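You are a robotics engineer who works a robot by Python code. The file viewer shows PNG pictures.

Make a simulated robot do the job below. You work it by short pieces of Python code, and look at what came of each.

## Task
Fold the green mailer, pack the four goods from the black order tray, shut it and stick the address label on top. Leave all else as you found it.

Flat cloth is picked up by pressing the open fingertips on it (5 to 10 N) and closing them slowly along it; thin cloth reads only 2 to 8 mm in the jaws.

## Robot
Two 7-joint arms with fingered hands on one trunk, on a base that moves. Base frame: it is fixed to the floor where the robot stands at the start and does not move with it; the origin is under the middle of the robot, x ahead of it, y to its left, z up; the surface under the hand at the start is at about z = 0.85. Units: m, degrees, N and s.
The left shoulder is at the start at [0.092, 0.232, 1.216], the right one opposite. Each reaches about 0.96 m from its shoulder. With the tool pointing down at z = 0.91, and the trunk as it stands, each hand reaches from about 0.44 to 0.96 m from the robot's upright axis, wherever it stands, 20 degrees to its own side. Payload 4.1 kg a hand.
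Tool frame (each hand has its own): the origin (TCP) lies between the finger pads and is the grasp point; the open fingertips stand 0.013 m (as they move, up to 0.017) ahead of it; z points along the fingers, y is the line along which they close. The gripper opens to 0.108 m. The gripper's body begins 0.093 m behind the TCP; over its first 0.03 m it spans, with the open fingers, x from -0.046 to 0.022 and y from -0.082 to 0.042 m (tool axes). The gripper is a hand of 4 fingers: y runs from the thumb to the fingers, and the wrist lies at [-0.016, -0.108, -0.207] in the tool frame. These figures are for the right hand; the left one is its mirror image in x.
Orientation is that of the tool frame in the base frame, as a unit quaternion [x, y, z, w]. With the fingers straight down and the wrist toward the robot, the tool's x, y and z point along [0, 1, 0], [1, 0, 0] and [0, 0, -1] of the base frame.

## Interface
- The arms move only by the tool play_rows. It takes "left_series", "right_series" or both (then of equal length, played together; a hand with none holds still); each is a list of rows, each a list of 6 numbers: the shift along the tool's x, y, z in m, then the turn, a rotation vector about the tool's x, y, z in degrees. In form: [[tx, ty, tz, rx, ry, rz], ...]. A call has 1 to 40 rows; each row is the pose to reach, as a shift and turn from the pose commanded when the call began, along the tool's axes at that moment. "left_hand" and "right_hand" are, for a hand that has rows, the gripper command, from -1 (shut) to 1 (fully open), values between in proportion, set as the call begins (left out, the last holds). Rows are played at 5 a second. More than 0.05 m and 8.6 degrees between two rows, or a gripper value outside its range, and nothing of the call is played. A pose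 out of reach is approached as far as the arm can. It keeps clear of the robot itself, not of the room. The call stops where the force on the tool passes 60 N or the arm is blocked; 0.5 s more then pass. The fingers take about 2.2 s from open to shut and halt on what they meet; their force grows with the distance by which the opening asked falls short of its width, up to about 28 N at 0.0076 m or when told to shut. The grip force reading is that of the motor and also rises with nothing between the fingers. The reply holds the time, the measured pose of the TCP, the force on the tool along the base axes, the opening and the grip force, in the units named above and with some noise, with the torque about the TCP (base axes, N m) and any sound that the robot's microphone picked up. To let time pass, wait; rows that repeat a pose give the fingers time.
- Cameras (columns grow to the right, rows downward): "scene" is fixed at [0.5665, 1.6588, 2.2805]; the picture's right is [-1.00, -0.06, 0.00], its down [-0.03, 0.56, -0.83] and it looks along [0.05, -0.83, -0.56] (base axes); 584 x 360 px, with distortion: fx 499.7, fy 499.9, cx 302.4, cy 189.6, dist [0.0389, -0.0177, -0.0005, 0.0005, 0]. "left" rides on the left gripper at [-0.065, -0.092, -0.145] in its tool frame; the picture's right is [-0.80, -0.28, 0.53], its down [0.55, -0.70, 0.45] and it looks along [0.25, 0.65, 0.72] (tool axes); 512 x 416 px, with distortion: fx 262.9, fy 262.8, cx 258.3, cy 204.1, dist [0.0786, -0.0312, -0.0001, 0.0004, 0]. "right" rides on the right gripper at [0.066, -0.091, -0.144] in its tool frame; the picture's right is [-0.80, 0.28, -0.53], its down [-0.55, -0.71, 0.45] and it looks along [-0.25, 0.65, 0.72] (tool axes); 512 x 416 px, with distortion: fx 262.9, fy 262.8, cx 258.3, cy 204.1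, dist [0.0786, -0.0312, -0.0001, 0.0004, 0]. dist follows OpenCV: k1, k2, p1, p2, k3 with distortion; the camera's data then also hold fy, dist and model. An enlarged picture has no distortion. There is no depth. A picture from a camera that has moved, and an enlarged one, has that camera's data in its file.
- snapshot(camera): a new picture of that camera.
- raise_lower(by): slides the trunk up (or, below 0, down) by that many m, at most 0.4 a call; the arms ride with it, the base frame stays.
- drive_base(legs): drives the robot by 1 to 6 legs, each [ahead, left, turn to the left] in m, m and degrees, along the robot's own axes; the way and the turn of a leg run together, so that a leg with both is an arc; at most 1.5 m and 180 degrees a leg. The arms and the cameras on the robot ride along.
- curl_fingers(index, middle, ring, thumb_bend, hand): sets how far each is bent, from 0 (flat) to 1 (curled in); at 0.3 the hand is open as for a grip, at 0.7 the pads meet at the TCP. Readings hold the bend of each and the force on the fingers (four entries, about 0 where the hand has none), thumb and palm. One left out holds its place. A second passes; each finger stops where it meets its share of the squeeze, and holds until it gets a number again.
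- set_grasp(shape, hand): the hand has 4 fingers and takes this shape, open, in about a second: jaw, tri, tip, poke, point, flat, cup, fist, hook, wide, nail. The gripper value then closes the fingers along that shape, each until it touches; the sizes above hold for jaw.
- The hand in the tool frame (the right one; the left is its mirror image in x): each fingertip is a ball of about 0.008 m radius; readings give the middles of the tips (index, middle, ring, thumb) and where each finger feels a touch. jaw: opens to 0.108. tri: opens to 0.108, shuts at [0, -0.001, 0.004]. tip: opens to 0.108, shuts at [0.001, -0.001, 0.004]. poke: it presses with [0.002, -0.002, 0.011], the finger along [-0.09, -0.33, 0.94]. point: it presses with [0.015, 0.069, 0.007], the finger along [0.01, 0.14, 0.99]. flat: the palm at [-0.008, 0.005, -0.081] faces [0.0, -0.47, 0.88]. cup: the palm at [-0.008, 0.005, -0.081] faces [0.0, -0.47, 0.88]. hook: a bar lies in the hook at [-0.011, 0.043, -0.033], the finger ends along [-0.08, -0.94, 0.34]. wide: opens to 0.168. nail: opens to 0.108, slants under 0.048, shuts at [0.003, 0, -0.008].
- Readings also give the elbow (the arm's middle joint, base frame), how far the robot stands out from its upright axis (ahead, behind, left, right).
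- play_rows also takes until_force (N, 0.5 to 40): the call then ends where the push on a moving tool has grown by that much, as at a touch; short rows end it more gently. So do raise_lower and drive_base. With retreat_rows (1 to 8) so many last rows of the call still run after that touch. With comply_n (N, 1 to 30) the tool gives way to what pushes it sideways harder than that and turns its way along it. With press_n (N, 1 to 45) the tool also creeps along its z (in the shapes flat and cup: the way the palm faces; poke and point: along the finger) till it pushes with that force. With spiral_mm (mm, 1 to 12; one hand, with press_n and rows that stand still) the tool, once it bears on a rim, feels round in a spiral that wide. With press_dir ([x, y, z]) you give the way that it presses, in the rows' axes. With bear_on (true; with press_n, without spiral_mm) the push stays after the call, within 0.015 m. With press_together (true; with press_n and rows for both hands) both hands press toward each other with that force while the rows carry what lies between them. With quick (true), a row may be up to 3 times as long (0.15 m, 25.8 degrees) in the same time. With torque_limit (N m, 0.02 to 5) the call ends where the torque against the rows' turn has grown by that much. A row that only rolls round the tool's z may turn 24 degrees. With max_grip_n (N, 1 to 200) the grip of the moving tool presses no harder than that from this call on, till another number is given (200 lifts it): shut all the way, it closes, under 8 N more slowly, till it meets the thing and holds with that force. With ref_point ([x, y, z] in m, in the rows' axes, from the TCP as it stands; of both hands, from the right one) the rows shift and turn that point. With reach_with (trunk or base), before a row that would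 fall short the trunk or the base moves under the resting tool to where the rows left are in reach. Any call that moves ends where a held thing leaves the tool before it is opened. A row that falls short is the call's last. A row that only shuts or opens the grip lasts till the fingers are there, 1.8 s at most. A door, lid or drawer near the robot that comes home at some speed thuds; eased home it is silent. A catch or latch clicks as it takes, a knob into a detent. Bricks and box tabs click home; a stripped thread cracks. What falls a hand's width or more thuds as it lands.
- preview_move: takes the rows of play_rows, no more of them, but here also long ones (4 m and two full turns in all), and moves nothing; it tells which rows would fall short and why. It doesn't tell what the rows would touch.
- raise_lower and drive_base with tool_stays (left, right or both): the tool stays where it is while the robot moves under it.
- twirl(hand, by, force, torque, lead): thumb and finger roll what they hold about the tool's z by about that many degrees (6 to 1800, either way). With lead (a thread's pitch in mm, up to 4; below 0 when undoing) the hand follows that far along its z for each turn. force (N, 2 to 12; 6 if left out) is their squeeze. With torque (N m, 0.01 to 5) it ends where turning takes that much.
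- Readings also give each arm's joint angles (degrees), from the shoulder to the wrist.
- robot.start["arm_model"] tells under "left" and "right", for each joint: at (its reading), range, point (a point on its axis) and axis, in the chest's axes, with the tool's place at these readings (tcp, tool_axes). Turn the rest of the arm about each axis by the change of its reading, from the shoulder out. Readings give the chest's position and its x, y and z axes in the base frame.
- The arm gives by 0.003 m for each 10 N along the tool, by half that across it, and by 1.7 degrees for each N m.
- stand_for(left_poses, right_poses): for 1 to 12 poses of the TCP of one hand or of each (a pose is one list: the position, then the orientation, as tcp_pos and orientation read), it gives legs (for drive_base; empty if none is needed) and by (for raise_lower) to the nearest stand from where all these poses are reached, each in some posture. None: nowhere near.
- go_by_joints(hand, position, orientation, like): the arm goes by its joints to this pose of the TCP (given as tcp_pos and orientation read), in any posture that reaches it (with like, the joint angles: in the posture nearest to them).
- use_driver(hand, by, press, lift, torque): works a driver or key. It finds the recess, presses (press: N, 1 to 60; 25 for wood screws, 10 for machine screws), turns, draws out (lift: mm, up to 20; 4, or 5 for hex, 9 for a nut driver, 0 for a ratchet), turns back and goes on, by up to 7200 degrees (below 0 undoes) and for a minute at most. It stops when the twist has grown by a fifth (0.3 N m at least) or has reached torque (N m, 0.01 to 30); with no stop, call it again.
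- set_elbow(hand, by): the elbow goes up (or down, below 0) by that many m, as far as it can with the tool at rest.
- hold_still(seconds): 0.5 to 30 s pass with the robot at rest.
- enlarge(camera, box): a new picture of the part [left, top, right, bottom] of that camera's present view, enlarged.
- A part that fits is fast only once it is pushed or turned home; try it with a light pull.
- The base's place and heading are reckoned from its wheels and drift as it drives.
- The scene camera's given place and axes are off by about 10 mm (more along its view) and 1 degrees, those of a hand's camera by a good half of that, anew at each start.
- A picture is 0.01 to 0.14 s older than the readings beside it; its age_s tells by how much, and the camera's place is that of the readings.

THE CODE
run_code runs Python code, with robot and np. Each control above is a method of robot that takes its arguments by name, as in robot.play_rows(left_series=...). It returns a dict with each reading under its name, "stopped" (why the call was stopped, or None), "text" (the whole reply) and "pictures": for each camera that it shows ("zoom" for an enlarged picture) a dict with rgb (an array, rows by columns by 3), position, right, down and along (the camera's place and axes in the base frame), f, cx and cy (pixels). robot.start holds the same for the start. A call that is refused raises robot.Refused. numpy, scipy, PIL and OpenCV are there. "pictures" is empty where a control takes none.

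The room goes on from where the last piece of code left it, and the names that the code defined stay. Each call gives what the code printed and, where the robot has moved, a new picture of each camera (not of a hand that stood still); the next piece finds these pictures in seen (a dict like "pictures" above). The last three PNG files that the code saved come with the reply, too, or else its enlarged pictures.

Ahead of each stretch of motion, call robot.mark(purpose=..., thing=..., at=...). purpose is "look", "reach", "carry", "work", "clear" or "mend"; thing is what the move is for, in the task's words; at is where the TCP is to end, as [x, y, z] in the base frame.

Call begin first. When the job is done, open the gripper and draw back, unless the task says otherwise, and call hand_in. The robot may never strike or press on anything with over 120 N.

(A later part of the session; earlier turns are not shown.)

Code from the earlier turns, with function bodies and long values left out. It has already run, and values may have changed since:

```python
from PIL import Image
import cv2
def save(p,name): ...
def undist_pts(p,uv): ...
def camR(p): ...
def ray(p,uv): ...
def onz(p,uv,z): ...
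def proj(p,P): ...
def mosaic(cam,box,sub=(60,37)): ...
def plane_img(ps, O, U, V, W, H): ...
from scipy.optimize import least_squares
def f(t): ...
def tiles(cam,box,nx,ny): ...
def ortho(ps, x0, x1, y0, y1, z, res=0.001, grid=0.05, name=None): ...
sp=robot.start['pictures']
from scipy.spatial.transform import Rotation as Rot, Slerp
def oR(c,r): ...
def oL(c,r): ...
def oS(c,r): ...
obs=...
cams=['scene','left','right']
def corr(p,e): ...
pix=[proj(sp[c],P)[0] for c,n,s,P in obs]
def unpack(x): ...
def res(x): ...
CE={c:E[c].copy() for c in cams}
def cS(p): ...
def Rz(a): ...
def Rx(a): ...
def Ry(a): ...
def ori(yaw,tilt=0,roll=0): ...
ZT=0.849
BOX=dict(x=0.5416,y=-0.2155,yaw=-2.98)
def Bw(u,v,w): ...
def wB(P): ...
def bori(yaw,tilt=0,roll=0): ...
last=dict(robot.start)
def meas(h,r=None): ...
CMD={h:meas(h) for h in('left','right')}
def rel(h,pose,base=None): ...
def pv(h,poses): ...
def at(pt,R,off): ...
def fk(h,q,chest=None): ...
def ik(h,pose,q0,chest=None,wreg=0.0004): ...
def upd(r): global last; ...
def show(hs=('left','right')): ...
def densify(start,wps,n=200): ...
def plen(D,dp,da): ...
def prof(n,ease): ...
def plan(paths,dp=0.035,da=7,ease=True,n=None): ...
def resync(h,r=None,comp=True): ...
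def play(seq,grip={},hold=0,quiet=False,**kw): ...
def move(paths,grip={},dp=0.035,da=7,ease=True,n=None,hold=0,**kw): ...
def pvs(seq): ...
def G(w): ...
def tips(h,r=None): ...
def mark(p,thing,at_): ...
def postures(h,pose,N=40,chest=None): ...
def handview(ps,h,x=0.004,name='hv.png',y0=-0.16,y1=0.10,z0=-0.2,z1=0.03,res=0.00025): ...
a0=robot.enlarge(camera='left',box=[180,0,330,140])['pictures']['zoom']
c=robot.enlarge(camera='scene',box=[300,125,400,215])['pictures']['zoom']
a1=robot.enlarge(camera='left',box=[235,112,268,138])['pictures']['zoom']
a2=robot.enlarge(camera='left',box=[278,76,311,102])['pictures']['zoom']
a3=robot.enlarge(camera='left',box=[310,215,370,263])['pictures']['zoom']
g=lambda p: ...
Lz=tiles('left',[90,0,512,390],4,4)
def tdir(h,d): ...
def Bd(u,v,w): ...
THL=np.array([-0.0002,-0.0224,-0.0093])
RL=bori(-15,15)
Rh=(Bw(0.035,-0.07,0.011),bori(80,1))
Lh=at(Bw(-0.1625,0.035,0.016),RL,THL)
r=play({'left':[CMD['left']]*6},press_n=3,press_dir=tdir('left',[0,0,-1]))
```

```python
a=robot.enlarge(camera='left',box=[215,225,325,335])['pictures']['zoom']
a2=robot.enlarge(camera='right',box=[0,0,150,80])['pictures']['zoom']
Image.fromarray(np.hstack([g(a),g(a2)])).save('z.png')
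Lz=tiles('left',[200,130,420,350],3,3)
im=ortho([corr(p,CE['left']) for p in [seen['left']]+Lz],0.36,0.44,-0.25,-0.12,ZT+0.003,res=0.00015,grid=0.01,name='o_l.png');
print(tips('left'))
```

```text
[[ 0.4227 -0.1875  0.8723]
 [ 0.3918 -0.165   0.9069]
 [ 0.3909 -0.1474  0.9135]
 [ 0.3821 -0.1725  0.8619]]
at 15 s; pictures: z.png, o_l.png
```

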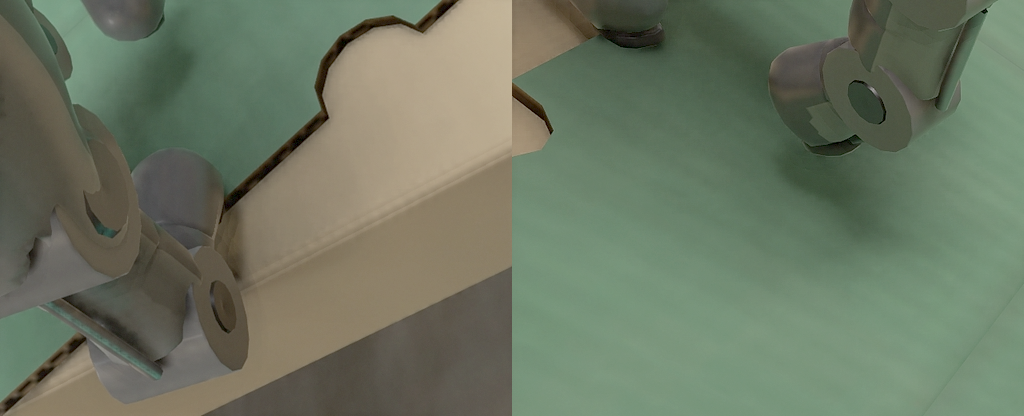

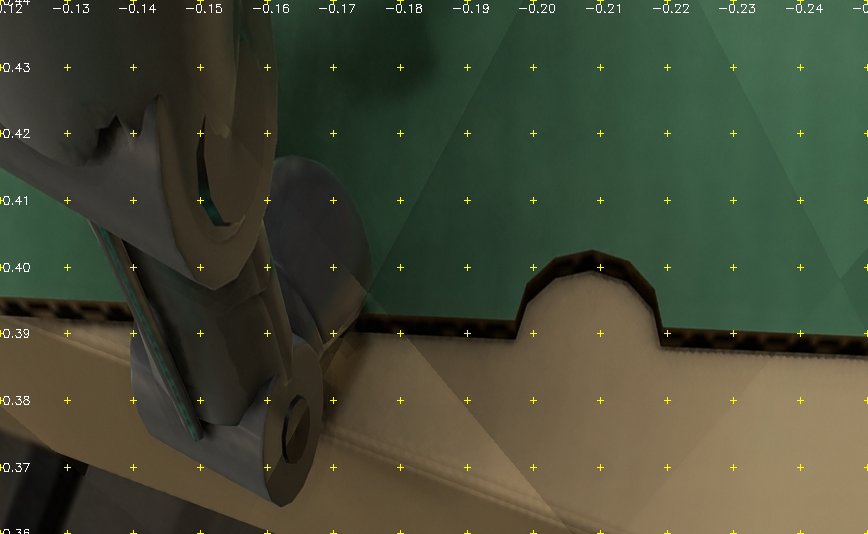

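```python
Lz=tiles('left',[30,0,512,416],4,4); Rz_=tiles('right',[0,0,512,416],4,4)
PL2=corr(seen['left'],CE['left']); PR2=corr(seen['right'],CE['right'])
rawL2=seen['left']; rawR2=seen['right']
ortho([corr(p,CE['left']) for p in [seen['left']]+Lz],0.36,0.72,-0.52,0.08,ZT+0.003,res=0.0004,grid=0,name='o_l.png')
ortho([corr(p,CE['right']) for p in [seen['right']]+Rz_],0.36,0.94,-0.46,0.10,ZT+0.003,res=0.0004,grid=0,name='o_r.png')
fz={}
fz['Lth']=robot.enlarge(camera='left',box=[225,258,275,298])['pictures']['zoom']
fz['Lix']=robot.enlarge(camera='left',box=[210,204,260,244])['pictures']['zoom']
fz['LRix']=robot.enlarge(camera='left',box=[215,122,265,162])['pictures']['zoom']
fz['Rth']=robot.enlarge(camera='right',box=[238,270,288,310])['pictures']['zoom']
fz['Rix']=robot.enlarge(camera='right',box=[260,188,310,228])['pictures']['zoom']
fz['LRth']=robot.enlarge(camera='left',box=[260,82,310,122])['pictures']['zoom']
k=list(fz)
Image.fromarray(np.vstack([np.hstack([g(fz[n]) for n in k[:3]]),np.hstack([g(fz[n]) for n in k[3:]])])).save('z.png')
TIP2={h:tips(h) for h in('left','right')}
```

```text
at 15 s; pictures: o_l.png, o_r.png, z.png
```

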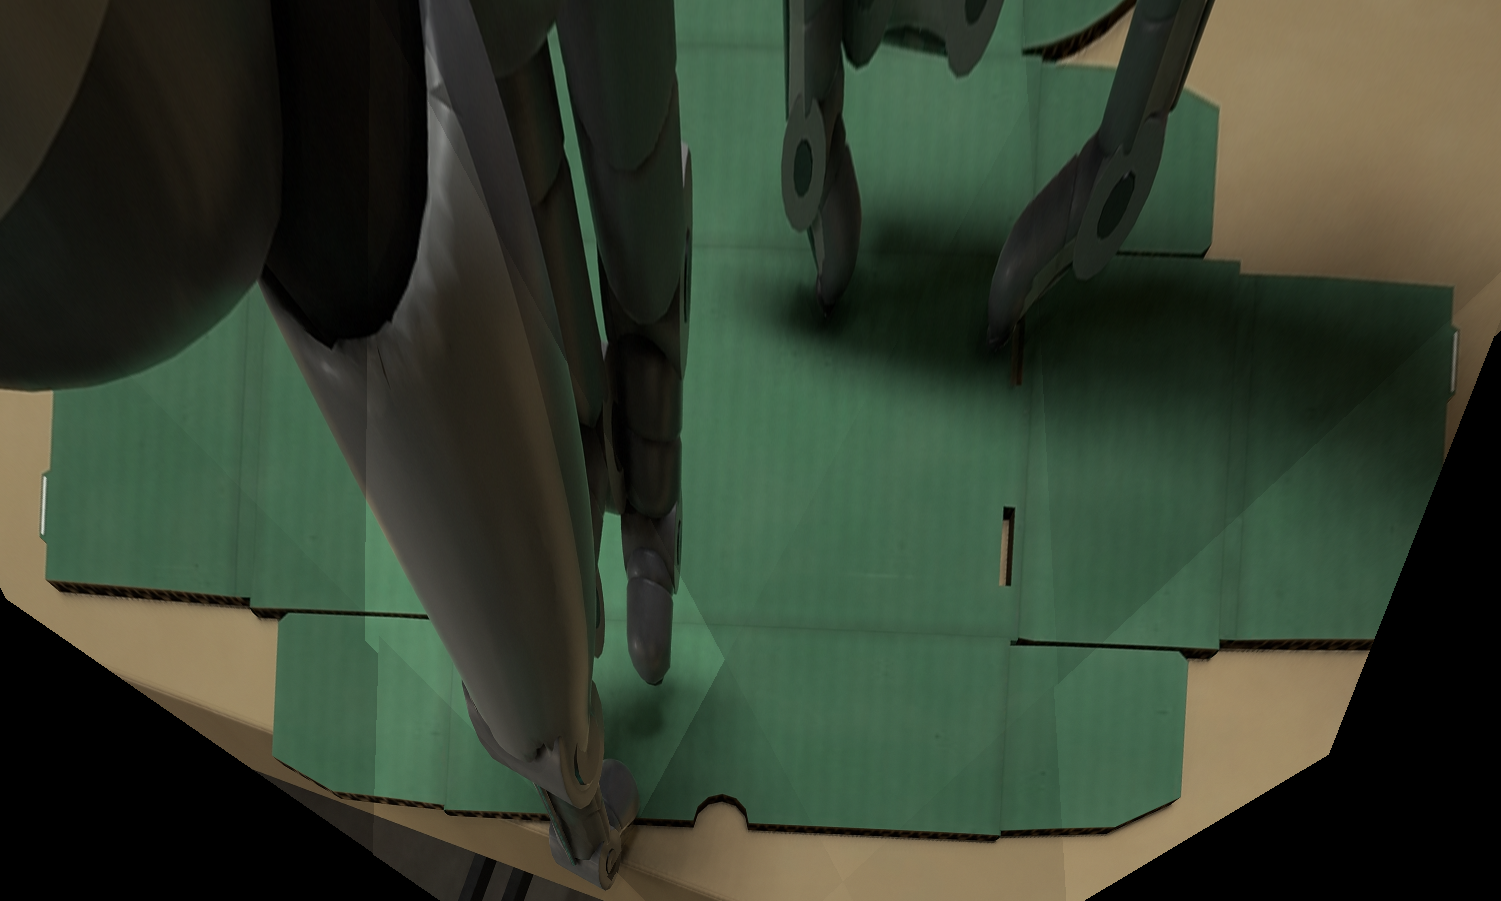

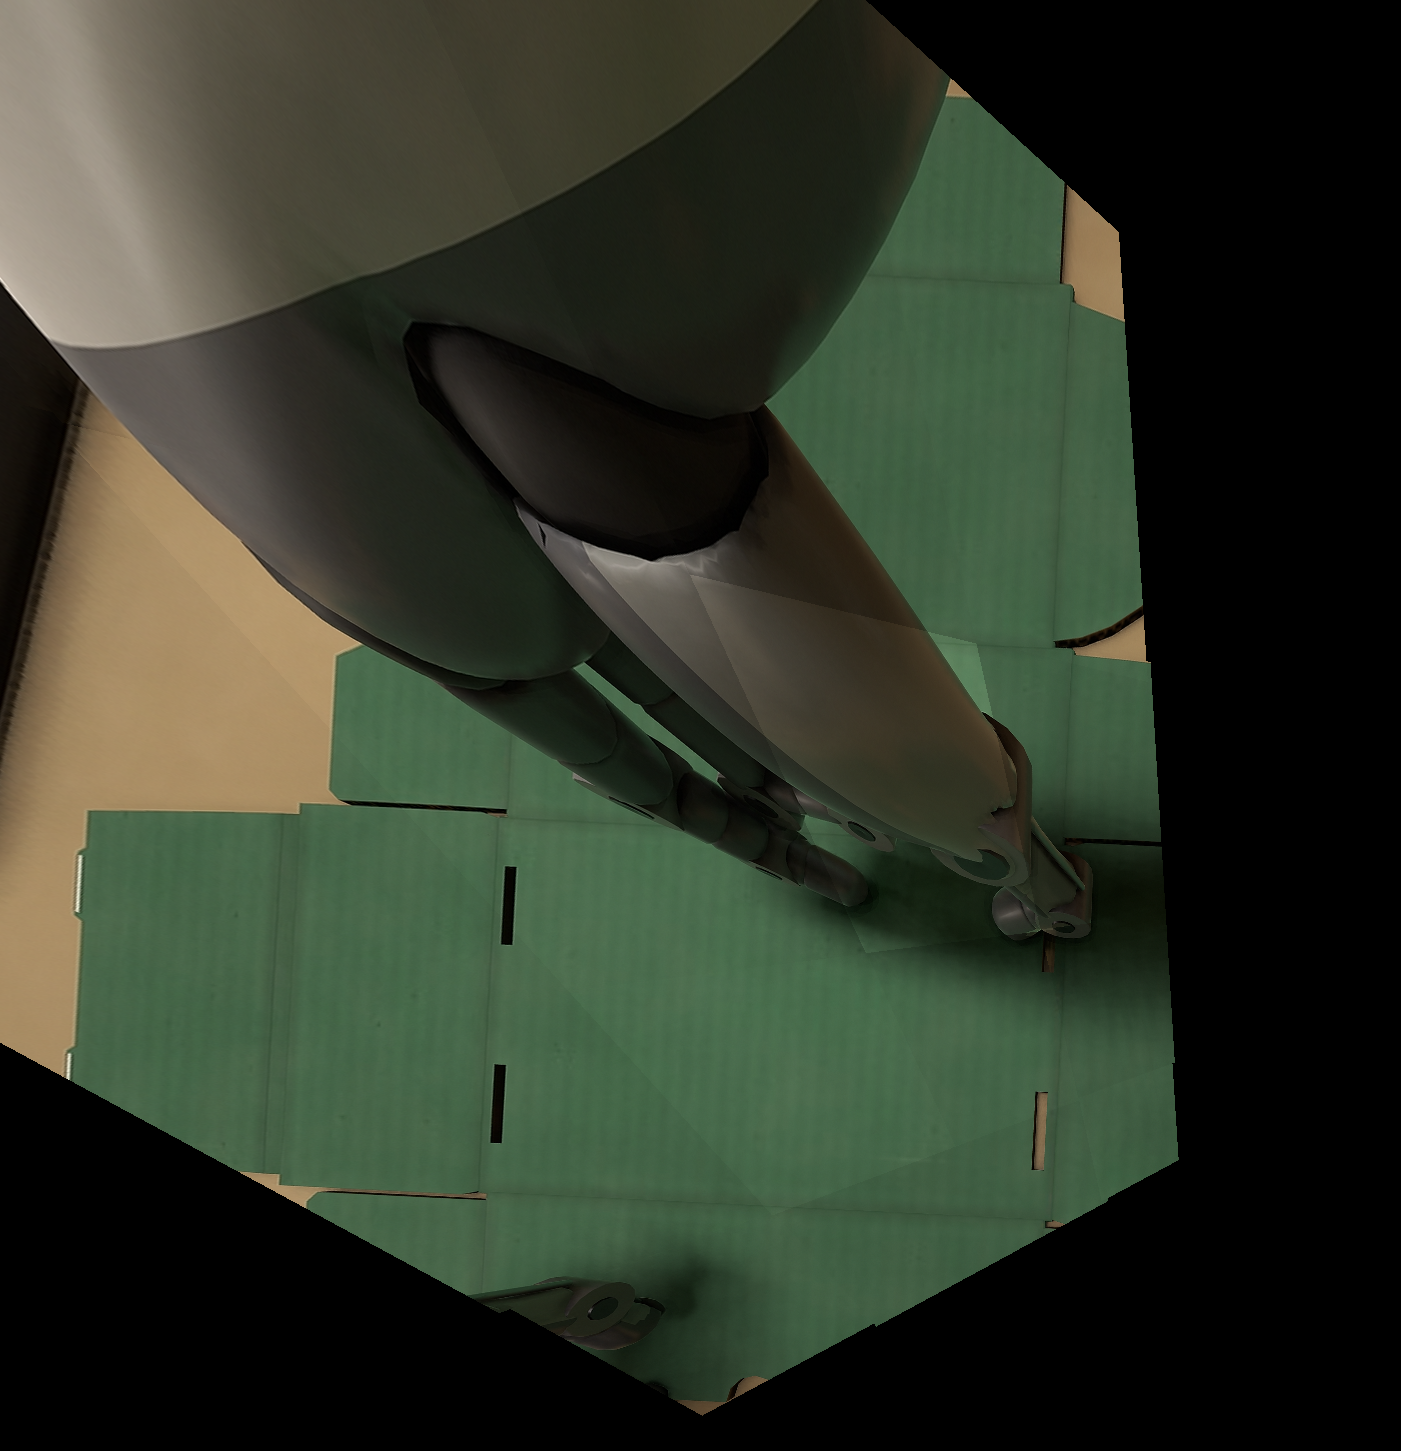

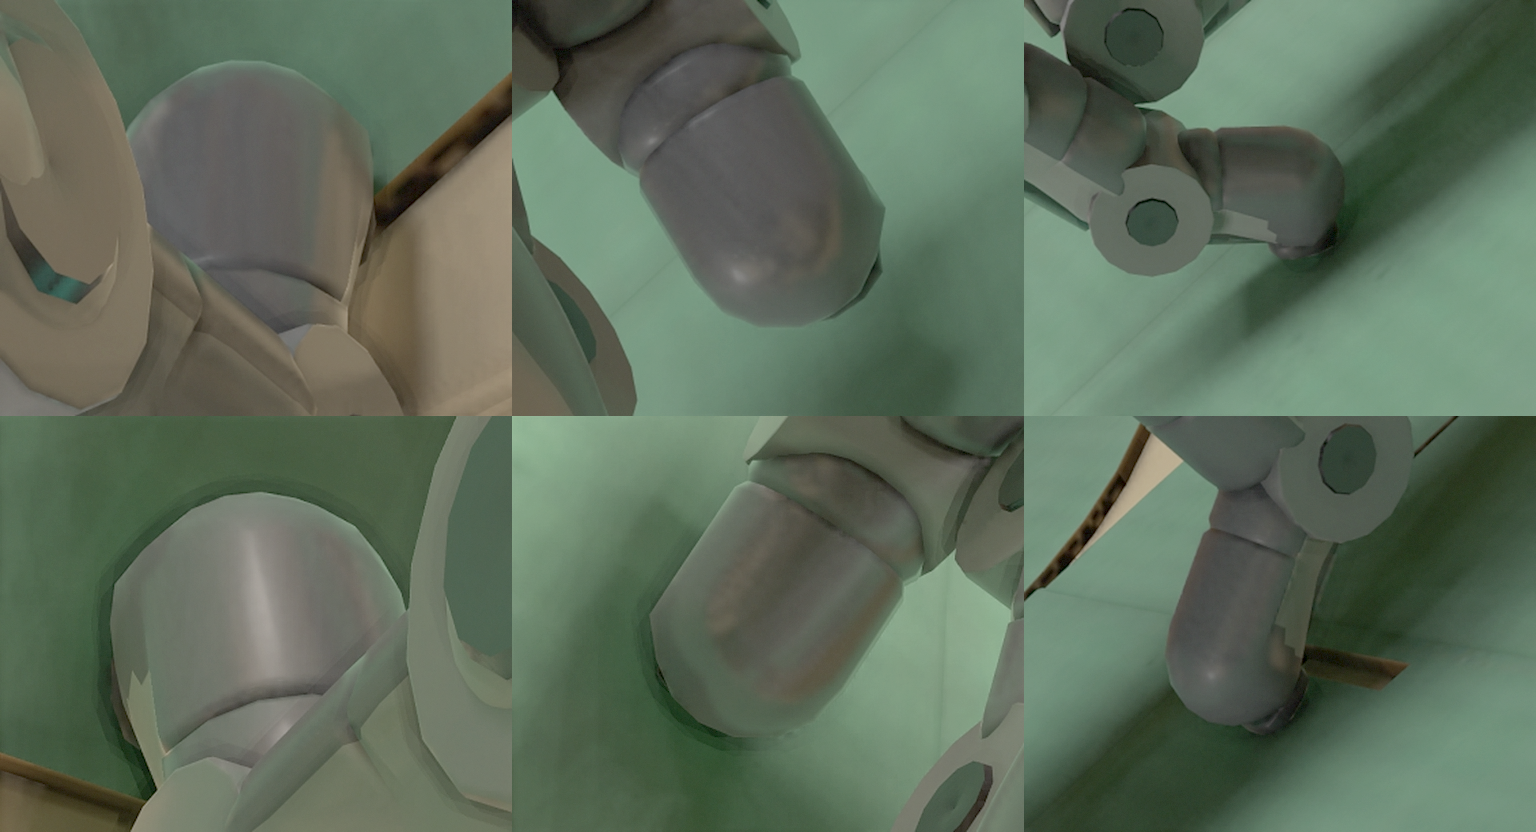

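```python
OB=[(c,sp[c],n,s,uv) for (c,n,s,P),uv in zip(obs,pix)]
for n,s,c_,r_ in [('innf',1,46,579),('stepf',1,251,607),('fearc2',1,273,757),('fearc1',1,340,793),('fearc1',-1,1108,828),('fearc2',-1,1181,796),('stepf',-1,1219,649),('stepb',-1,1240,261),('innb',-1,1453,286),('earc2',-1,1219,106),('slotf',-1,1007,546.5),('fwc',1,445,810),('fwc',-1,999,835)]:
    OB.append(('left',rawL2,n,s,proj(PL2,[0.72-r_*0.0004,0.08-c_*0.0004,0.852])[0]))
for n,s,c_,r_ in [('innb',1,88,811),('stepb',1,300,803),('earc2',1,336,655),('slotb',1,508.5,905.5),('slotf',1,498,1104),('stepf',1,279,1184),('slotf',-1,1040,1131),('tuckroot',-1,1061,283),('lidc',-1,1073,285)]:
    OB.append(('right',rawR2,n,s,proj(PR2,[0.94-r_*0.0004,0.10-c_*0.0004,0.852])[0]))
TO=[('left',fz['Lth'],'left',3,(245,187)),('left',fz['Lix'],'left',0,(269,225)),('left',fz['LRix'],'right',0,(259,187)),('right',fz['Rth'],'right',3,(258,219)),('right',fz['Rix'],'right',0,(245,216)),('left',fz['LRth'],'right',3,(212,244))]
names=sorted(set(o[2] for o in OB)); NF=len(names)
views=[]
for o in OB:
    if not any(o[1] is v for v in views): views.append(o[1])
def vi(p): return [i for i,v in enumerate(views) if v is p][0]
def res2(x,tipw=0.001):
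    b,E,F=unpack(x); r=[]; V=x[22+2*NF:].reshape(-1,6)
    for c,p,n,s,uv in OB:
        u,v=F[n]; v=v*s
        W=np.array([b[0]+np.cos(b[2])*u-np.sin(b[2])*v,b[1]+np.sin(b[2])*u+np.cos(b[2])*v])
        r+=list((onz(corr(p,E[c]+V[vi(p)]),uv,b[3])[0,:2]-W)/0.0005)
    for c,p,h,i,uv in TO:
        q=corr(p,E[c]); P=TIP2[h][i]; d=np.linalg.norm(P-q['position'])
        r+=list((proj(q,P)[0]-uv)/q['f']*d/(tipw if c==h else 0.002))
    for c in cams:
        k=1 if c=='scene' else 0.6
        r+=list(E[c][:3]/(0.007*k))+list(E[c][3:]/np.radians(0.7*k))
    r+=list(V[:,:3].ravel()/0.0006)+list(V[:,3:].ravel()/np.radians(0.12))
    r+=[(b[3]-0.8525)/0.001]
    for a_,b_ in [('stepb','stepf'),('innb','innf'),('slotb','slotf'),('earc2','fearc2'),('earc1','fearc1')]:
        r+=[(F[a_][0]+F[b_][0])/0.0002,(F[a_][1]-F[b_][1])/0.0002]
    return np.array(r)
x0=np.r_[0.54,-0.215,-0.05,0.852,np.zeros(18),np.ones(2*NF)*0.1,np.zeros(6*len(views))]
sol=least_squares(res2,x0); b,E,F=unpack(sol.x)
print(b,np.degrees(b[2]),np.sqrt(np.diag(np.linalg.inv(sol.jac.T@sol.jac)))[:4]); 
for c in cams: print(c,E[c][:3],np.degrees(E[c][3:]))
for n in names: print(n,F[n])
print(np.std(sol.fun[:2*len(OB)])*0.5,'mm', sol.fun[2*len(OB):2*len(OB)+12]); print(sol.x[22+2*NF:].reshape(-1,6)*[1000,1000,1000,57,57,57])
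```

```text
[ 0.5337 -0.2198 -0.0546  0.8522] -3.1254897920629783 [0.0008 0.0006 0.002  0.0007]
scene [ 0.0039 -0.004   0.0096] [ 0.2258 -0.2358  1.0294]
left [ 0.0055 -0.0009 -0.0124] [-0.0743  0.332   0.1376]
right [-0.0032  0.0053 -0.0009] [-0.0823 -0.0282  0.191 ]
dustfar [0.2669 0.1716]
dustnear [0.2167 0.1717]
earc1 [0.1475 0.1552]
earc2 [0.1345 0.1808]
fearc1 [-0.1476  0.1548]
fearc2 [-0.1345  0.1809]
fwc [-0.1526  0.1108]
innb [0.0683 0.2753]
innf [-0.0682  0.2753]
lidc [0.2986 0.1029]
slotb [0.0393 0.1073]
slotf [-0.0393  0.1073]
stepb [0.0754 0.1928]
stepf [-0.0755  0.1928]
tuckroot [0.2988 0.098 ]
0.33704059819956933 mm [ 0.0764  0.5941 -0.0406 -1.155   0.3442  0.4576  0.0233  0.7538 -1.5807 -0.4767 -0.0893 -0.5321]
[[ 0.2955 -0.1462 -0.105   0.0781  0.0682  0.0307]
 [ 0.1546 -0.0035  0.5221 -0.0083 -0.0741 -0.0793]
 [ 0.0286 -0.029   0.0706  0.0066 -0.0069  0.0301]
 [-0.1025  0.1985 -0.7382 -0.0333  0.0874  0.0886]
 [ 0.2007  0.1426  0.1236 -0.0746  0.0074 -0.0146]]
at 15 s; pictures: none, as the robot has not moved
```

```python
CE={c:E[c].copy() for c in cams}; ZT=0.8495
BOX=dict(x=0.5337,y=-0.2198,yaw=-3.13)
print(wB(tips('left')))
p,R=CMD['left']
mark('work','green mailer front wall',p+Bd(0.004,0,-0.003))
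r=play({'left':[(p+Bd(-d,0,0),R) for d in (0.003,0.006,0.008,0.008,0.008,0.008)]},press_n=3,press_dir=tdir('left',[0,0,-1]))
print(wB(tips('left'))[3], r.get('left_touch'))
p,R=CMD['left']
r=play({'left':[(p+Bd(d,0,0),R) for d in (0.0015,0.003,0.0045,0.006,0.0075,0.0075,0.0075)]},press_n=3,press_dir=tdir('left',[0,0,-1]))
print(wB(tips('left'))[3], r.get('left_touch')); show()
a=robot.enlarge(camera='left',box=[215,225,325,335])['pictures']['zoom']
a2=robot.enlarge(camera='right',box=[0,0,150,80])['pictures']['zoom']
Image.fromarray(np.hstack([g(a),g(a2)])).save('z.png')
```

```text
[[-0.1126  0.0262  0.0228]
 [-0.1446  0.047   0.0574]
 [-0.1465  0.0644  0.064 ]
 [-0.154   0.0389  0.0124]]
t 17.1 stopped: None
left B [-0.1385  0.0334  0.0063] err [0. 0. 0.] F [-0.4, -0.5, 2.1] M [0.03, 0.11, -0.01] w 0.028 ff [0.0, 0.0, 0.0, 0.0, 2.6, 0.0]
["left joints allow a turn about the tool's z of: [170.0, -40.0]"]
[-0.1618  0.0394  0.0095] [None, None, None, [-0.004, -0.0271, -0.0009]]
t 19.0 stopped: None
left B [-0.1329  0.0343  0.0073] err [0. 0. 0.] F [-4.9, 2.1, 3.1] M [-0.01, 0.13, 0.02] w 0.0294 ff [0.0, 0.1, 0.1, 0.1, 5.8, 0.0]
["left joints allow a turn about the tool's z of: [170.0, -40.0]"]
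[-0.1583  0.0411  0.0082] [None, None, None, [0.0015, -0.0231, 0.0003]]
left B [-0.1329  0.0343  0.0073] err [0. 0. 0.] F [-4.9, 2.1, 3.1] M [-0.01, 0.13, 0.02] w 0.0294 ff [0.0, 0.1, 0.1, 0.1, 5.8, 0.0]
right B [ 0.0436 -0.0639  0.006 ] err [0.2 0.  0.8] F [1.2, -0.2, 11.2] M [-0.26, 0.08, 0.04] w 0.0505 ff [1.0, 0.1, 0.1, 0.0, 10.0, 0.0]
at 19 s; pictures: scene, z.png
```

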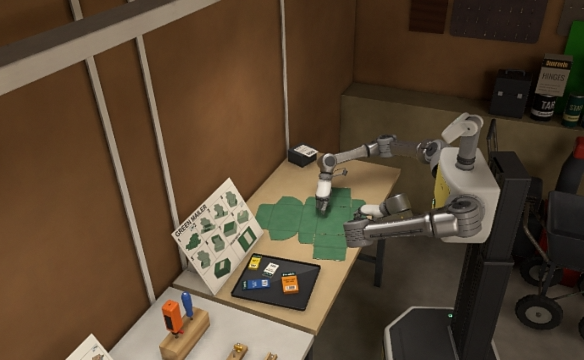

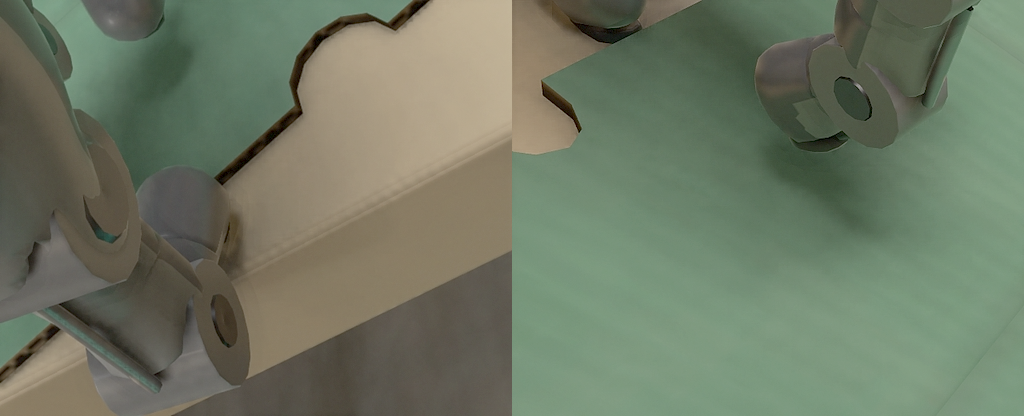

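```python
print(last['left_fingertips'])
p,R=CMD['left']
r=play({'left':[(p+Bd(d,0,0),R) for d in (0.001,0.002,0.003,0.003,0.003,0.003)]},press_n=1.5,press_dir=tdir('left',[0,0,-1]))
print(wB(tips('left'))[3], r.get('left_touch'),last['left_fingertips'],r.get('left_mean force')); show()
a=robot.enlarge(camera='left',box=[215,225,325,335])['pictures']['zoom']
a2=robot.enlarge(camera='right',box=[0,0,70,50])['pictures']['zoom']
Image.fromarray(np.hstack([g(a),g(a2)])).save('z.png')
```

```text
[[-0.0018, 0.0221, -0.008], [0.01, -0.0039, -0.0509], [0.0264, -0.0083, -0.0589], [0.0001, -0.0252, -0.0077]]
t 20.7 stopped: None
left B [-0.1311  0.034   0.0052] err [0. 0. 0.] F [-5.0, 2.0, 0.0] M [0.03, 0.02, 0.02] w 0.0281 ff [0.1, 0.0, 0.0, 0.1, 4.9, 0.1]
["left joints allow a turn about the tool's z of: [170.0, -40.0]"]
[-0.1533  0.0405  0.0077] [None, None, None, [0.0041, -0.0174, 0.0002]] [[-0.0018, 0.0221, -0.008], [0.01, -0.0039, -0.0509], [0.0264, -0.0083, -0.0589], [0.0005, -0.0217, -0.0084]] [-5.78, 2.53, 0.95]
left B [-0.1311  0.034   0.0052] err [0. 0. 0.] F [-5.0, 2.0, 0.0] M [0.03, 0.02, 0.02] w 0.0281 ff [0.1, 0.0, 0.0, 0.1, 4.9, 0.1]
right B [ 0.044  -0.0637  0.0055] err [0.7 0.2 0.3] F [2.1, 0.1, 11.1] M [-0.22, 0.09, 0.11] w 0.0494 ff [1.2, 0.1, 0.0, 0.1, 9.4, 0.0]
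at 21 s; pictures: scene, left, z.png
```

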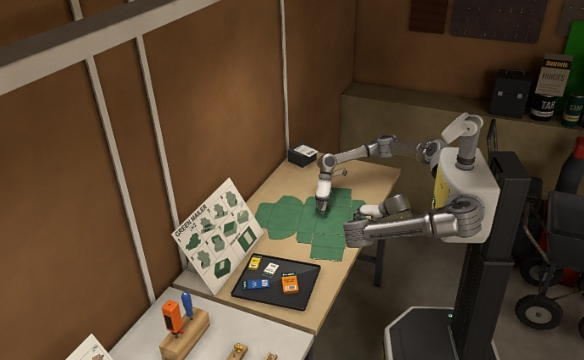

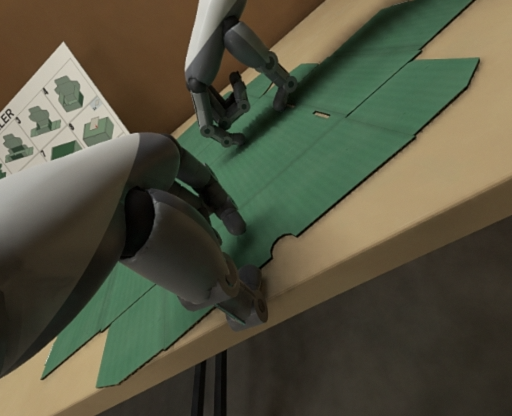

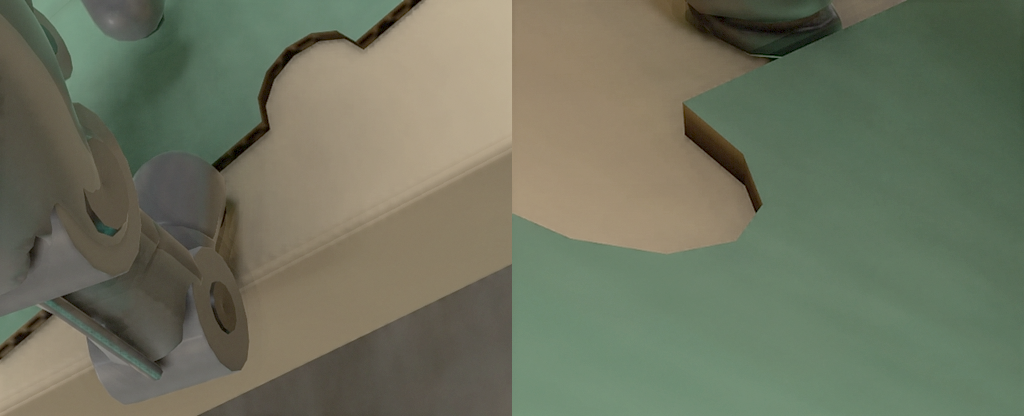

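```python
TB=0.0027
def mir(P,su=1,sv=1): return [(su*a,sv*b_) for a,b_ in P]
ear=[(0.0785,0.110),(0.0785,0.1778),(0.0815,0.1808),(0.1345,0.1808),(0.1475,0.155),(0.1505,0.110)]
dust=[(0.1555,0.1025),(0.1575,0.114),(0.163,0.126),(0.1725,0.1375),(0.185,0.149),(0.2,0.1605),(0.2167,0.1717),(0.2669,0.1716),(0.292,0.1025)]
PAN={'floor':(None,None,[(-0.0755,-0.113),(0.0755,-0.113),(0.0755,0.113),(-0.0755,0.113)]),
 'front':('floor',((-0.0755,0),(0,1)),[(-0.0755,-0.1108),(-0.0755,0.1108),(-0.1526,0.1108),(-0.1526,0.011),(-0.144,0.008),(-0.1415,0),(-0.144,-0.008),(-0.1526,-0.011),(-0.1526,-0.1108)]),
 'back':('floor',((0.0755,0),(0,-1)),[(0.0755,-0.1108),(0.0755,0.1108),(0.1535,0.1108),(0.1535,-0.1108)]),
 'lid':('back',((0.1535,0),(0,-1)),[(0.1535,-0.103),(0.1535,0.103),(0.2987,0.103),(0.2987,-0.103)]),
 'tuck':('lid',((0.2987,0),(0,-1)),[(0.2987,-0.098),(0.2987,0.098),(0.348,0.098),(0.359,0.095),(0.367,0.087),(0.3705,0.075),(0.3705,-0.075),(0.367,-0.087),(0.359,-0.095),(0.348,-0.098)])}
for s,n in((1,'L'),(-1,'R')):
    PAN['fe'+n]=('front',((0,s*0.110),(s,0)),mir(ear,-1,s))
    PAN['be'+n]=('back',((0,s*0.110),(s,0)),mir(ear,1,s))
    PAN['du'+n]=('lid',((0,s*0.1025),(s,0)),mir(dust,1,s))
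    PAN['out'+n]=('floor',((0,s*0.113),(s,0)),mir([(-0.0755,0.113),(0.0755,0.113),(0.0755,0.1928),(-0.0755,0.1928)],1,s))
    PAN['sp'+n]=('out'+n,((0,s*0.1928),(s,0)),mir([(-0.0718,0.1928),(0.0718,0.1928),(0.0715,0.1995),(-0.0715,0.1995)],1,s))
    PAN['in'+n]=('sp'+n,((0,s*0.1995),(s,0)),mir([(-0.0715,0.1995),(0.0715,0.1995),(0.0683,0.2753),(0.0545,0.2753),(0.052,0.2785),(0.0265,0.2785),(0.024,0.2753),(-0.024,0.2753),(-0.0265,0.2785),(-0.052,0.2785),(-0.0545,0.2753),(-0.0683,0.2753)],1,s))
ANG={k:0.0 for k in PAN if k!='floor'}
def frames(st):
    T={}; T0_=np.eye(4); T0_[:3,:3]=Rz(st['yaw'])@Ry(st.get('pitch',0))@Rx(st.get('roll',0)); T0_[:3,3]=[st['x'],st['y'],ZT+TB/2+st.get('dz',0)]
    for k,(par,h,poly) in PAN.items():
        if par is None: T[k]=T0_; continue
        p=np.array([*h[0],0.]); a=np.array([*h[1],0.]); R=Rot.from_rotvec(a*np.radians(st[k])).as_matrix()
        Ti=np.eye(4); Ti[:3,:3]=R; Ti[:3,3]=p-R@p; T[k]=T[par]@Ti
    return T
def state(**kw): 
    s=dict(BOX); s.update(ANG); s.update(kw); return s
def ppt(k,u,v,n=0,st=None,T=None):
    T=T or frames(st or state()); return T[k][:3,:3]@np.array([u,v,n])+T[k][:3,3]
def dens(poly,step=0.012):
    out=[]
    for a,b_ in zip(poly,poly[1:]+poly[:1]):
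        m=max(1,int(np.hypot(a[0]-b_[0],a[1]-b_[1])/step))
        out+=[(a[0]+(b_[0]-a[0])*t,a[1]+(b_[1]-a[1])*t) for t in np.arange(m)/m]
    return np.array(out)
DP={k:dens(v[2]) for k,v in PAN.items()}
def polys(st,p,only=None):
    T=frames(st); out={}
    for k in (only or PAN):
        side=np.sign((np.asarray(p['position'])-T[k][:3,3])@T[k][:3,2])
        P=np.c_[DP[k],np.full(len(DP[k]),side*TB/2)]@T[k][:3,:3].T+T[k][:3,3]
        c=(P-p['position'])@camR(p); ok=c[:,2]>0.35*np.hypot(c[:,0],c[:,1])
        if ok.sum()>=3: out[k]=proj(p,P[ok])
    return out
def C(cam,p): return corr(p,CE[cam])
def snap(cam): return C(cam,robot.snapshot(camera=cam)['pictures'][cam])
def zoom(cam,box): return C(cam,robot.enlarge(camera=cam,box=[int(x) for x in box])['pictures']['zoom'])
def over(p,st=None,scale=2,only=None,gam=0.7):
    im=np.clip(255*(np.asarray(p['rgb'])/255.)**gam,0,255).astype(np.uint8); im=cv2.resize(im,None,fx=scale,fy=scale,interpolation=cv2.INTER_CUBIC)
    if st is not False:
        for k,q in polys(st or state(),p,only).items():
            cv2.polylines(im,[np.round(((q+0.5)*scale-0.5)*16).astype(np.int32)],True,(255,60,255),1,cv2.LINE_AA,4)
    return im
def classes(p):
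    im=cv2.GaussianBlur(np.asarray(p['rgb']).astype(np.float32),(0,0),0.6); r_,g_,b_=im[...,0],im[...,1],im[...,2]
    green=(g_>1.22*r_)&(g_>1.1*b_)&(g_>22)
    bg=(r_>1.08*g_)&(r_>1.35*b_)&(r_>45)
    return green,bg
from scipy.optimize import minimize
def fit(ps,keys,st=None,verbose=True,step=None):
    st=dict(st or state()); data=[]
    for p in ps:
        gr,bg=classes(p); h,w=gr.shape
        m=np.zeros((h,w),np.uint8)
        for q in polys(st,p).values(): cv2.fillPoly(m,[np.round(q).astype(np.int32)],1)
        near=cv2.dilate(m,np.ones((61,61),np.uint8))>0
        data.append((p,(bg.astype(np.float32)-(gr&near))))
    sc=np.array([0.003 if k in('x','y','dz') else (1.0 if k in('yaw','pitch','roll') else 5.0) for k in keys])*(step or 1)
    x0=np.array([st.get(k,0) for k in keys])
    def cost(x):
        s=dict(st); s.update(zip(keys,x0+x*sc)); c=0
        for p,Wt in data:
            h,w=Wt.shape; m=np.zeros((2*h,2*w),np.uint8)
            for q in polys(s,p).values(): cv2.fillPoly(m,[np.round(np.clip((q+0.5)*2-0.5,-5000,5000)*16).astype(np.int32)],255,cv2.LINE_8,4)
            c+=float((cv2.resize(m,(w,h),interpolation=cv2.INTER_AREA)*Wt).sum())/255
        return c
    n=len(keys); r=minimize(cost,np.zeros(n),method='Nelder-Mead',options=dict(initial_simplex=np.vstack([np.zeros(n),np.eye(n)*1.5]),xatol=0.03,fatol=1,maxfev=150*n))
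    st.update(zip(keys,map(float,x0+r.x*sc)))
    if verbose: print({k:round(st[k],4 if k in('x','y','dz') else 1) for k in keys})
    return st
def adopt(st):
    for k in BOX: BOX[k]=st[k]
    for k in ANG: ANG[k]=st[k]
def views3(sbox=(235,135,395,275)):
    return [snap('left'),snap('right'),zoom('scene',sbox)]
def sheet(ps,st=None,name='v.png',scale=1.5,only=None):
    ims=[over(p,st,scale,only) for p in ps]; H=max(i.shape[0] for i in ims)
    ims=[np.pad(i,((0,H-i.shape[0]),(0,0),(0,0))) for i in ims]
    if len(ims)>2:
        rows=[np.hstack(ims[i:i+2]) for i in range(0,len(ims),2)]; W=max(r_.shape[1] for r_ in rows)
        im=np.vstack([np.pad(r_,((0,0),(0,W-r_.shape[1]),(0,0))) for r_ in rows])
    else: im=np.hstack(ims)
    Image.fromarray(im).save(name)
import time
ps=views3(); t0=time.time()
st=fit(ps,['x','y','yaw'],state(yaw=-6)); print(time.time()-t0); adopt(st); sheet(ps); print(wB(tips('left')),wB(tips('right')))
```

```text
{'x': 0.5413, 'y': -0.2178, 'yaw': -6.3}
1.682706356048584
[[-0.1216  0.0183  0.0187]
 [-0.1546  0.0373  0.0533]
 [-0.1575  0.0547  0.0598]
 [-0.1626  0.0292  0.0077]] [[ 0.0427 -0.0321  0.0127]
 [ 0.0498 -0.0695  0.0566]
 [ 0.0658 -0.0763  0.0651]
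 [ 0.039  -0.0976  0.0131]]
at 21 s; pictures: v.png
```

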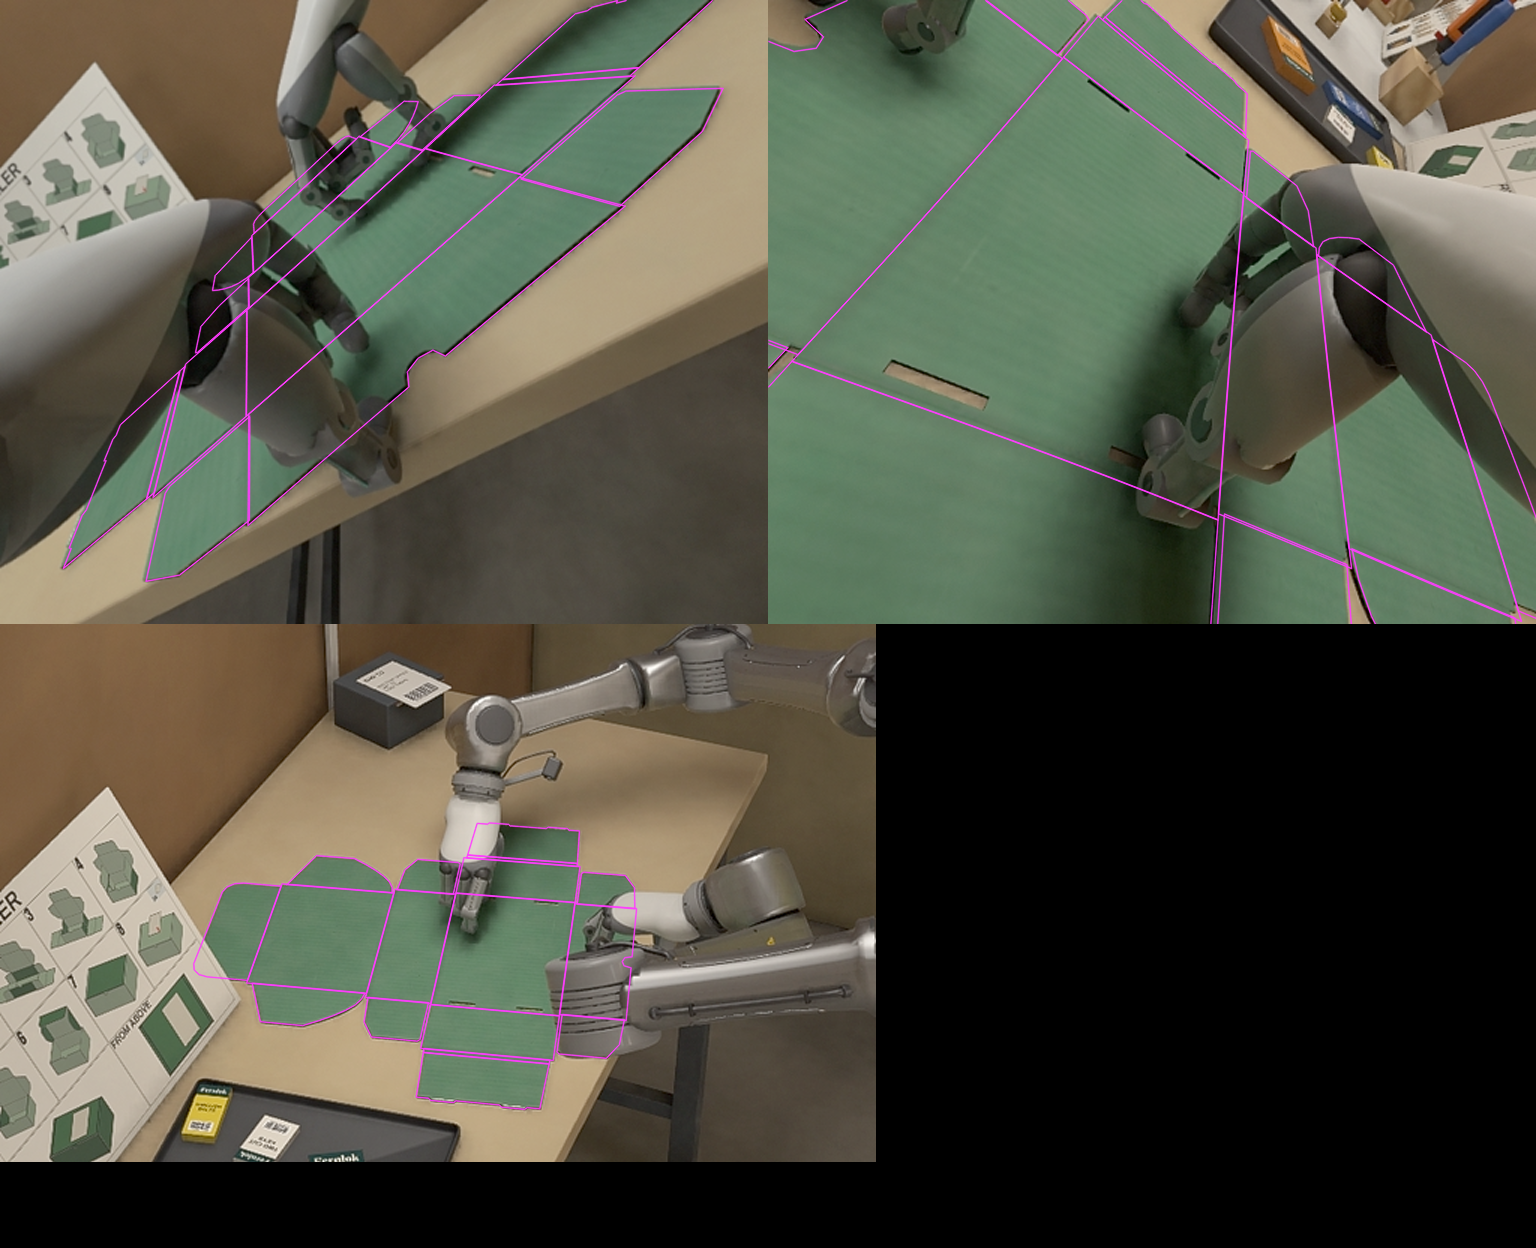

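```python
p,R=CMD['left']; Lw=0.077
mark('work','green mailer front wall',p+Bd(0.008,0,0.033))
seq=[(p+Bd(0.001+Lw*(1-np.cos(np.radians(a))),0,Lw*np.sin(np.radians(a))),R) for a in (1,2.5,4.5,7,10,13,16,19,22,25,25)]
r=play({'left':seq},press_n=4,press_dir=tdir('left',Bd(1,-0.15,0)))
print(wB(tips('left'))[3], r.get('left_touch'),last['left_fingertips']); show()
ps=views3(); st=fit(ps,['x','y','yaw','front'],state(front=15)); sheet(ps,st)
```

```text
t 23.5 stopped: None
left B [-0.1229  0.0227  0.0372] err [0. 0. 0.] F [0.6, 0.0, 0.1] M [0.03, -0.01, -0.02] w 0.0286 ff [0.0, 0.0, 0.0, 0.0, 0.0, 0.0]
["left joints allow a turn about the tool's z of: [150.0, -50.0]"]
[-0.1455  0.0279  0.0396] None [[-0.0018, 0.0221, -0.008], [0.01, -0.0039, -0.0509], [0.0264, -0.0083, -0.0589], [0.0005, -0.0217, -0.0084]]
left B [-0.1229  0.0227  0.0372] err [0. 0. 0.] F [0.6, 0.0, 0.1] M [0.03, -0.01, -0.02] w 0.0286 ff [0.0, 0.0, 0.0, 0.0, 0.0, 0.0]
right B [ 0.0402 -0.064   0.006 ] err [0.8 0.2 0.8] F [1.7, 0.1, 13.8] M [-0.24, 0.07, 0.04] w 0.0502 ff [1.8, 0.0, 0.0, 0.0, 11.0, 0.1]
{'x': 0.5404, 'y': -0.2164, 'yaw': -6.2, 'front': 2.2}
at 24 s; pictures: scene, left, v.png
```

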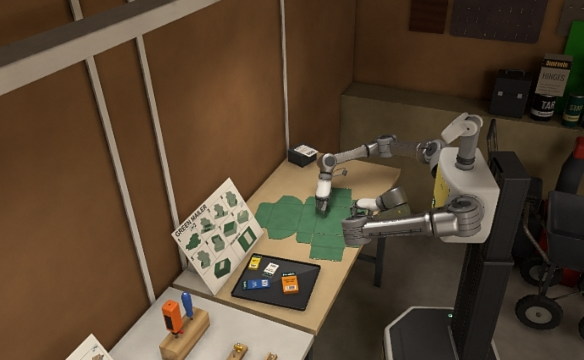

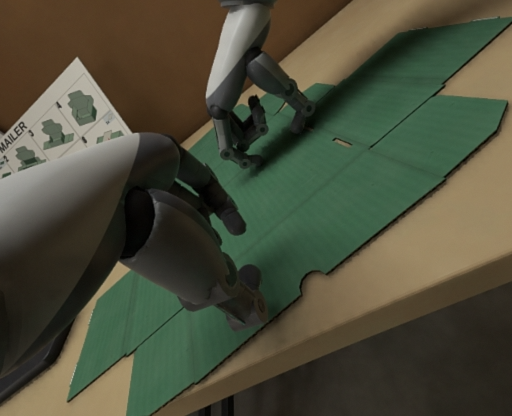

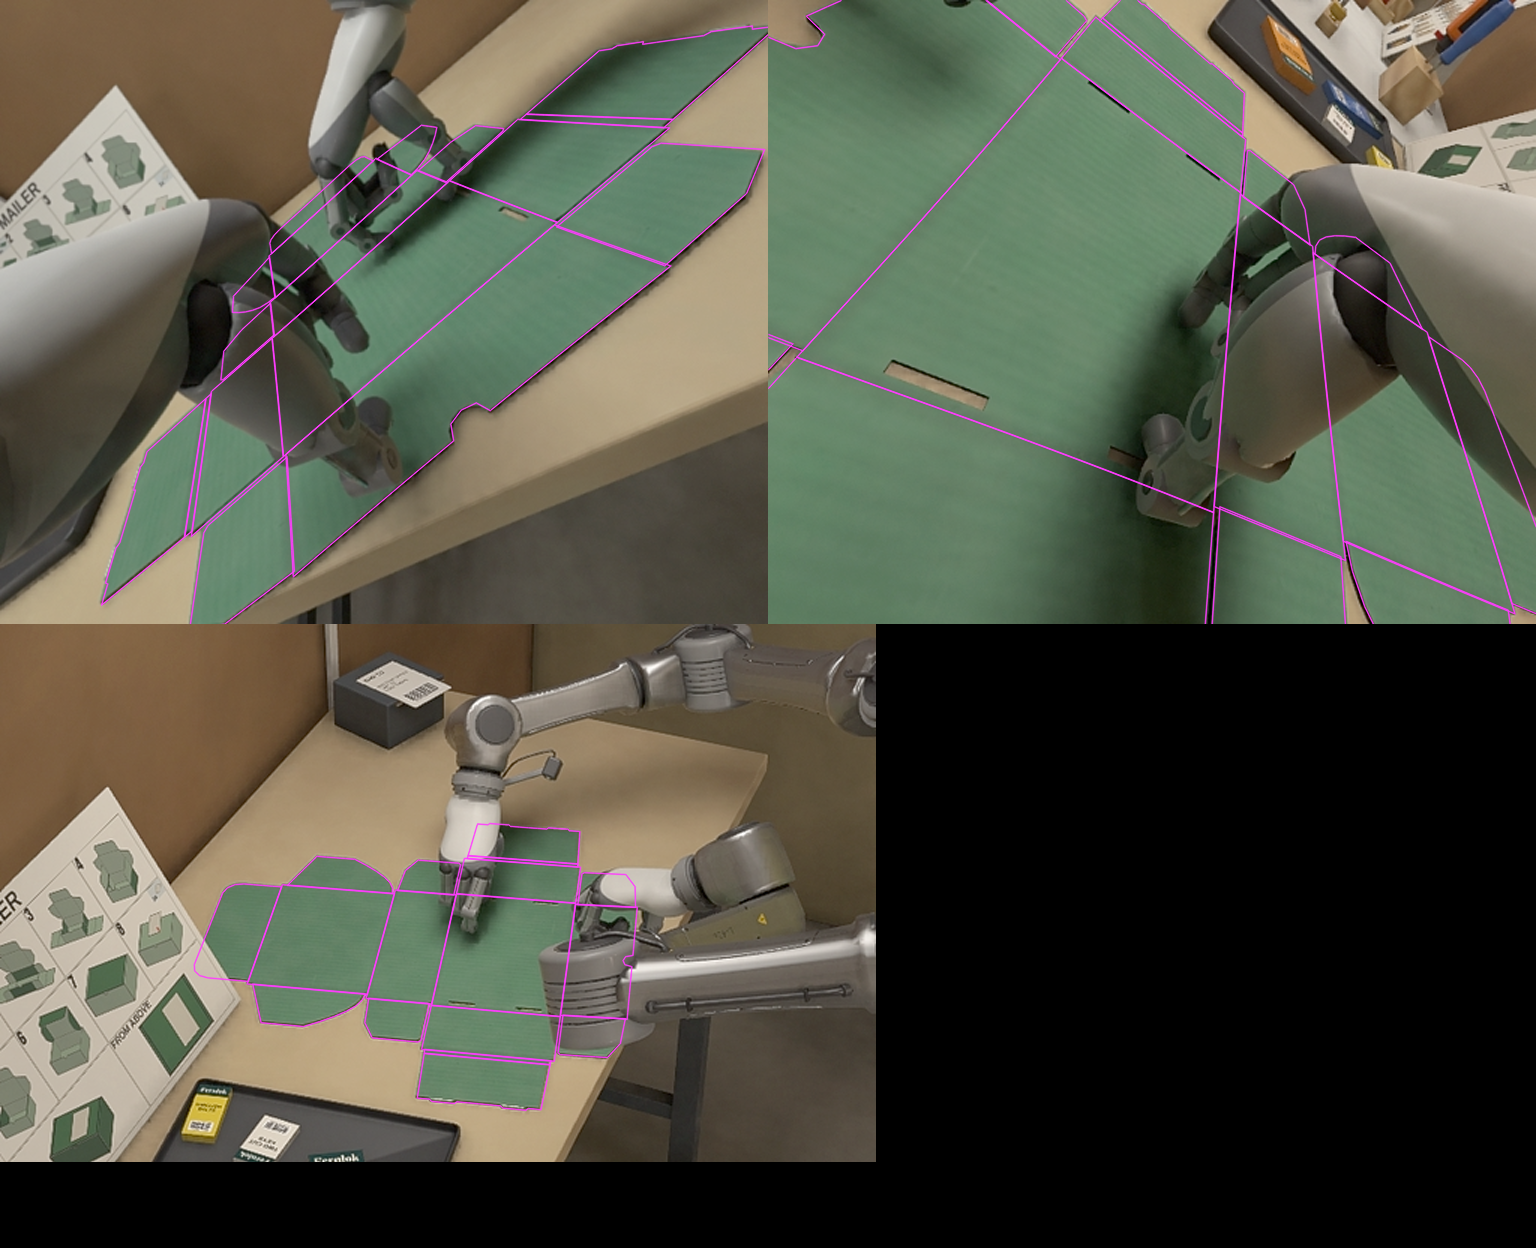

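```python
adopt(st)
ps=[zoom('left',[270,190,400,320]),zoom('left',[380,60,512,200]),zoom('left',[60,290,220,416]),zoom('right',[0,0,200,120])]
st=fit(ps+[snap('left')],['x','y','yaw','front','feL','feR']); sheet(ps,False)
```

```text
{'x': 0.5404, 'y': -0.2158, 'yaw': -6.4, 'front': 2.1, 'feL': 0.8, 'feR': 0.7}
at 24 s; pictures: v.png
```

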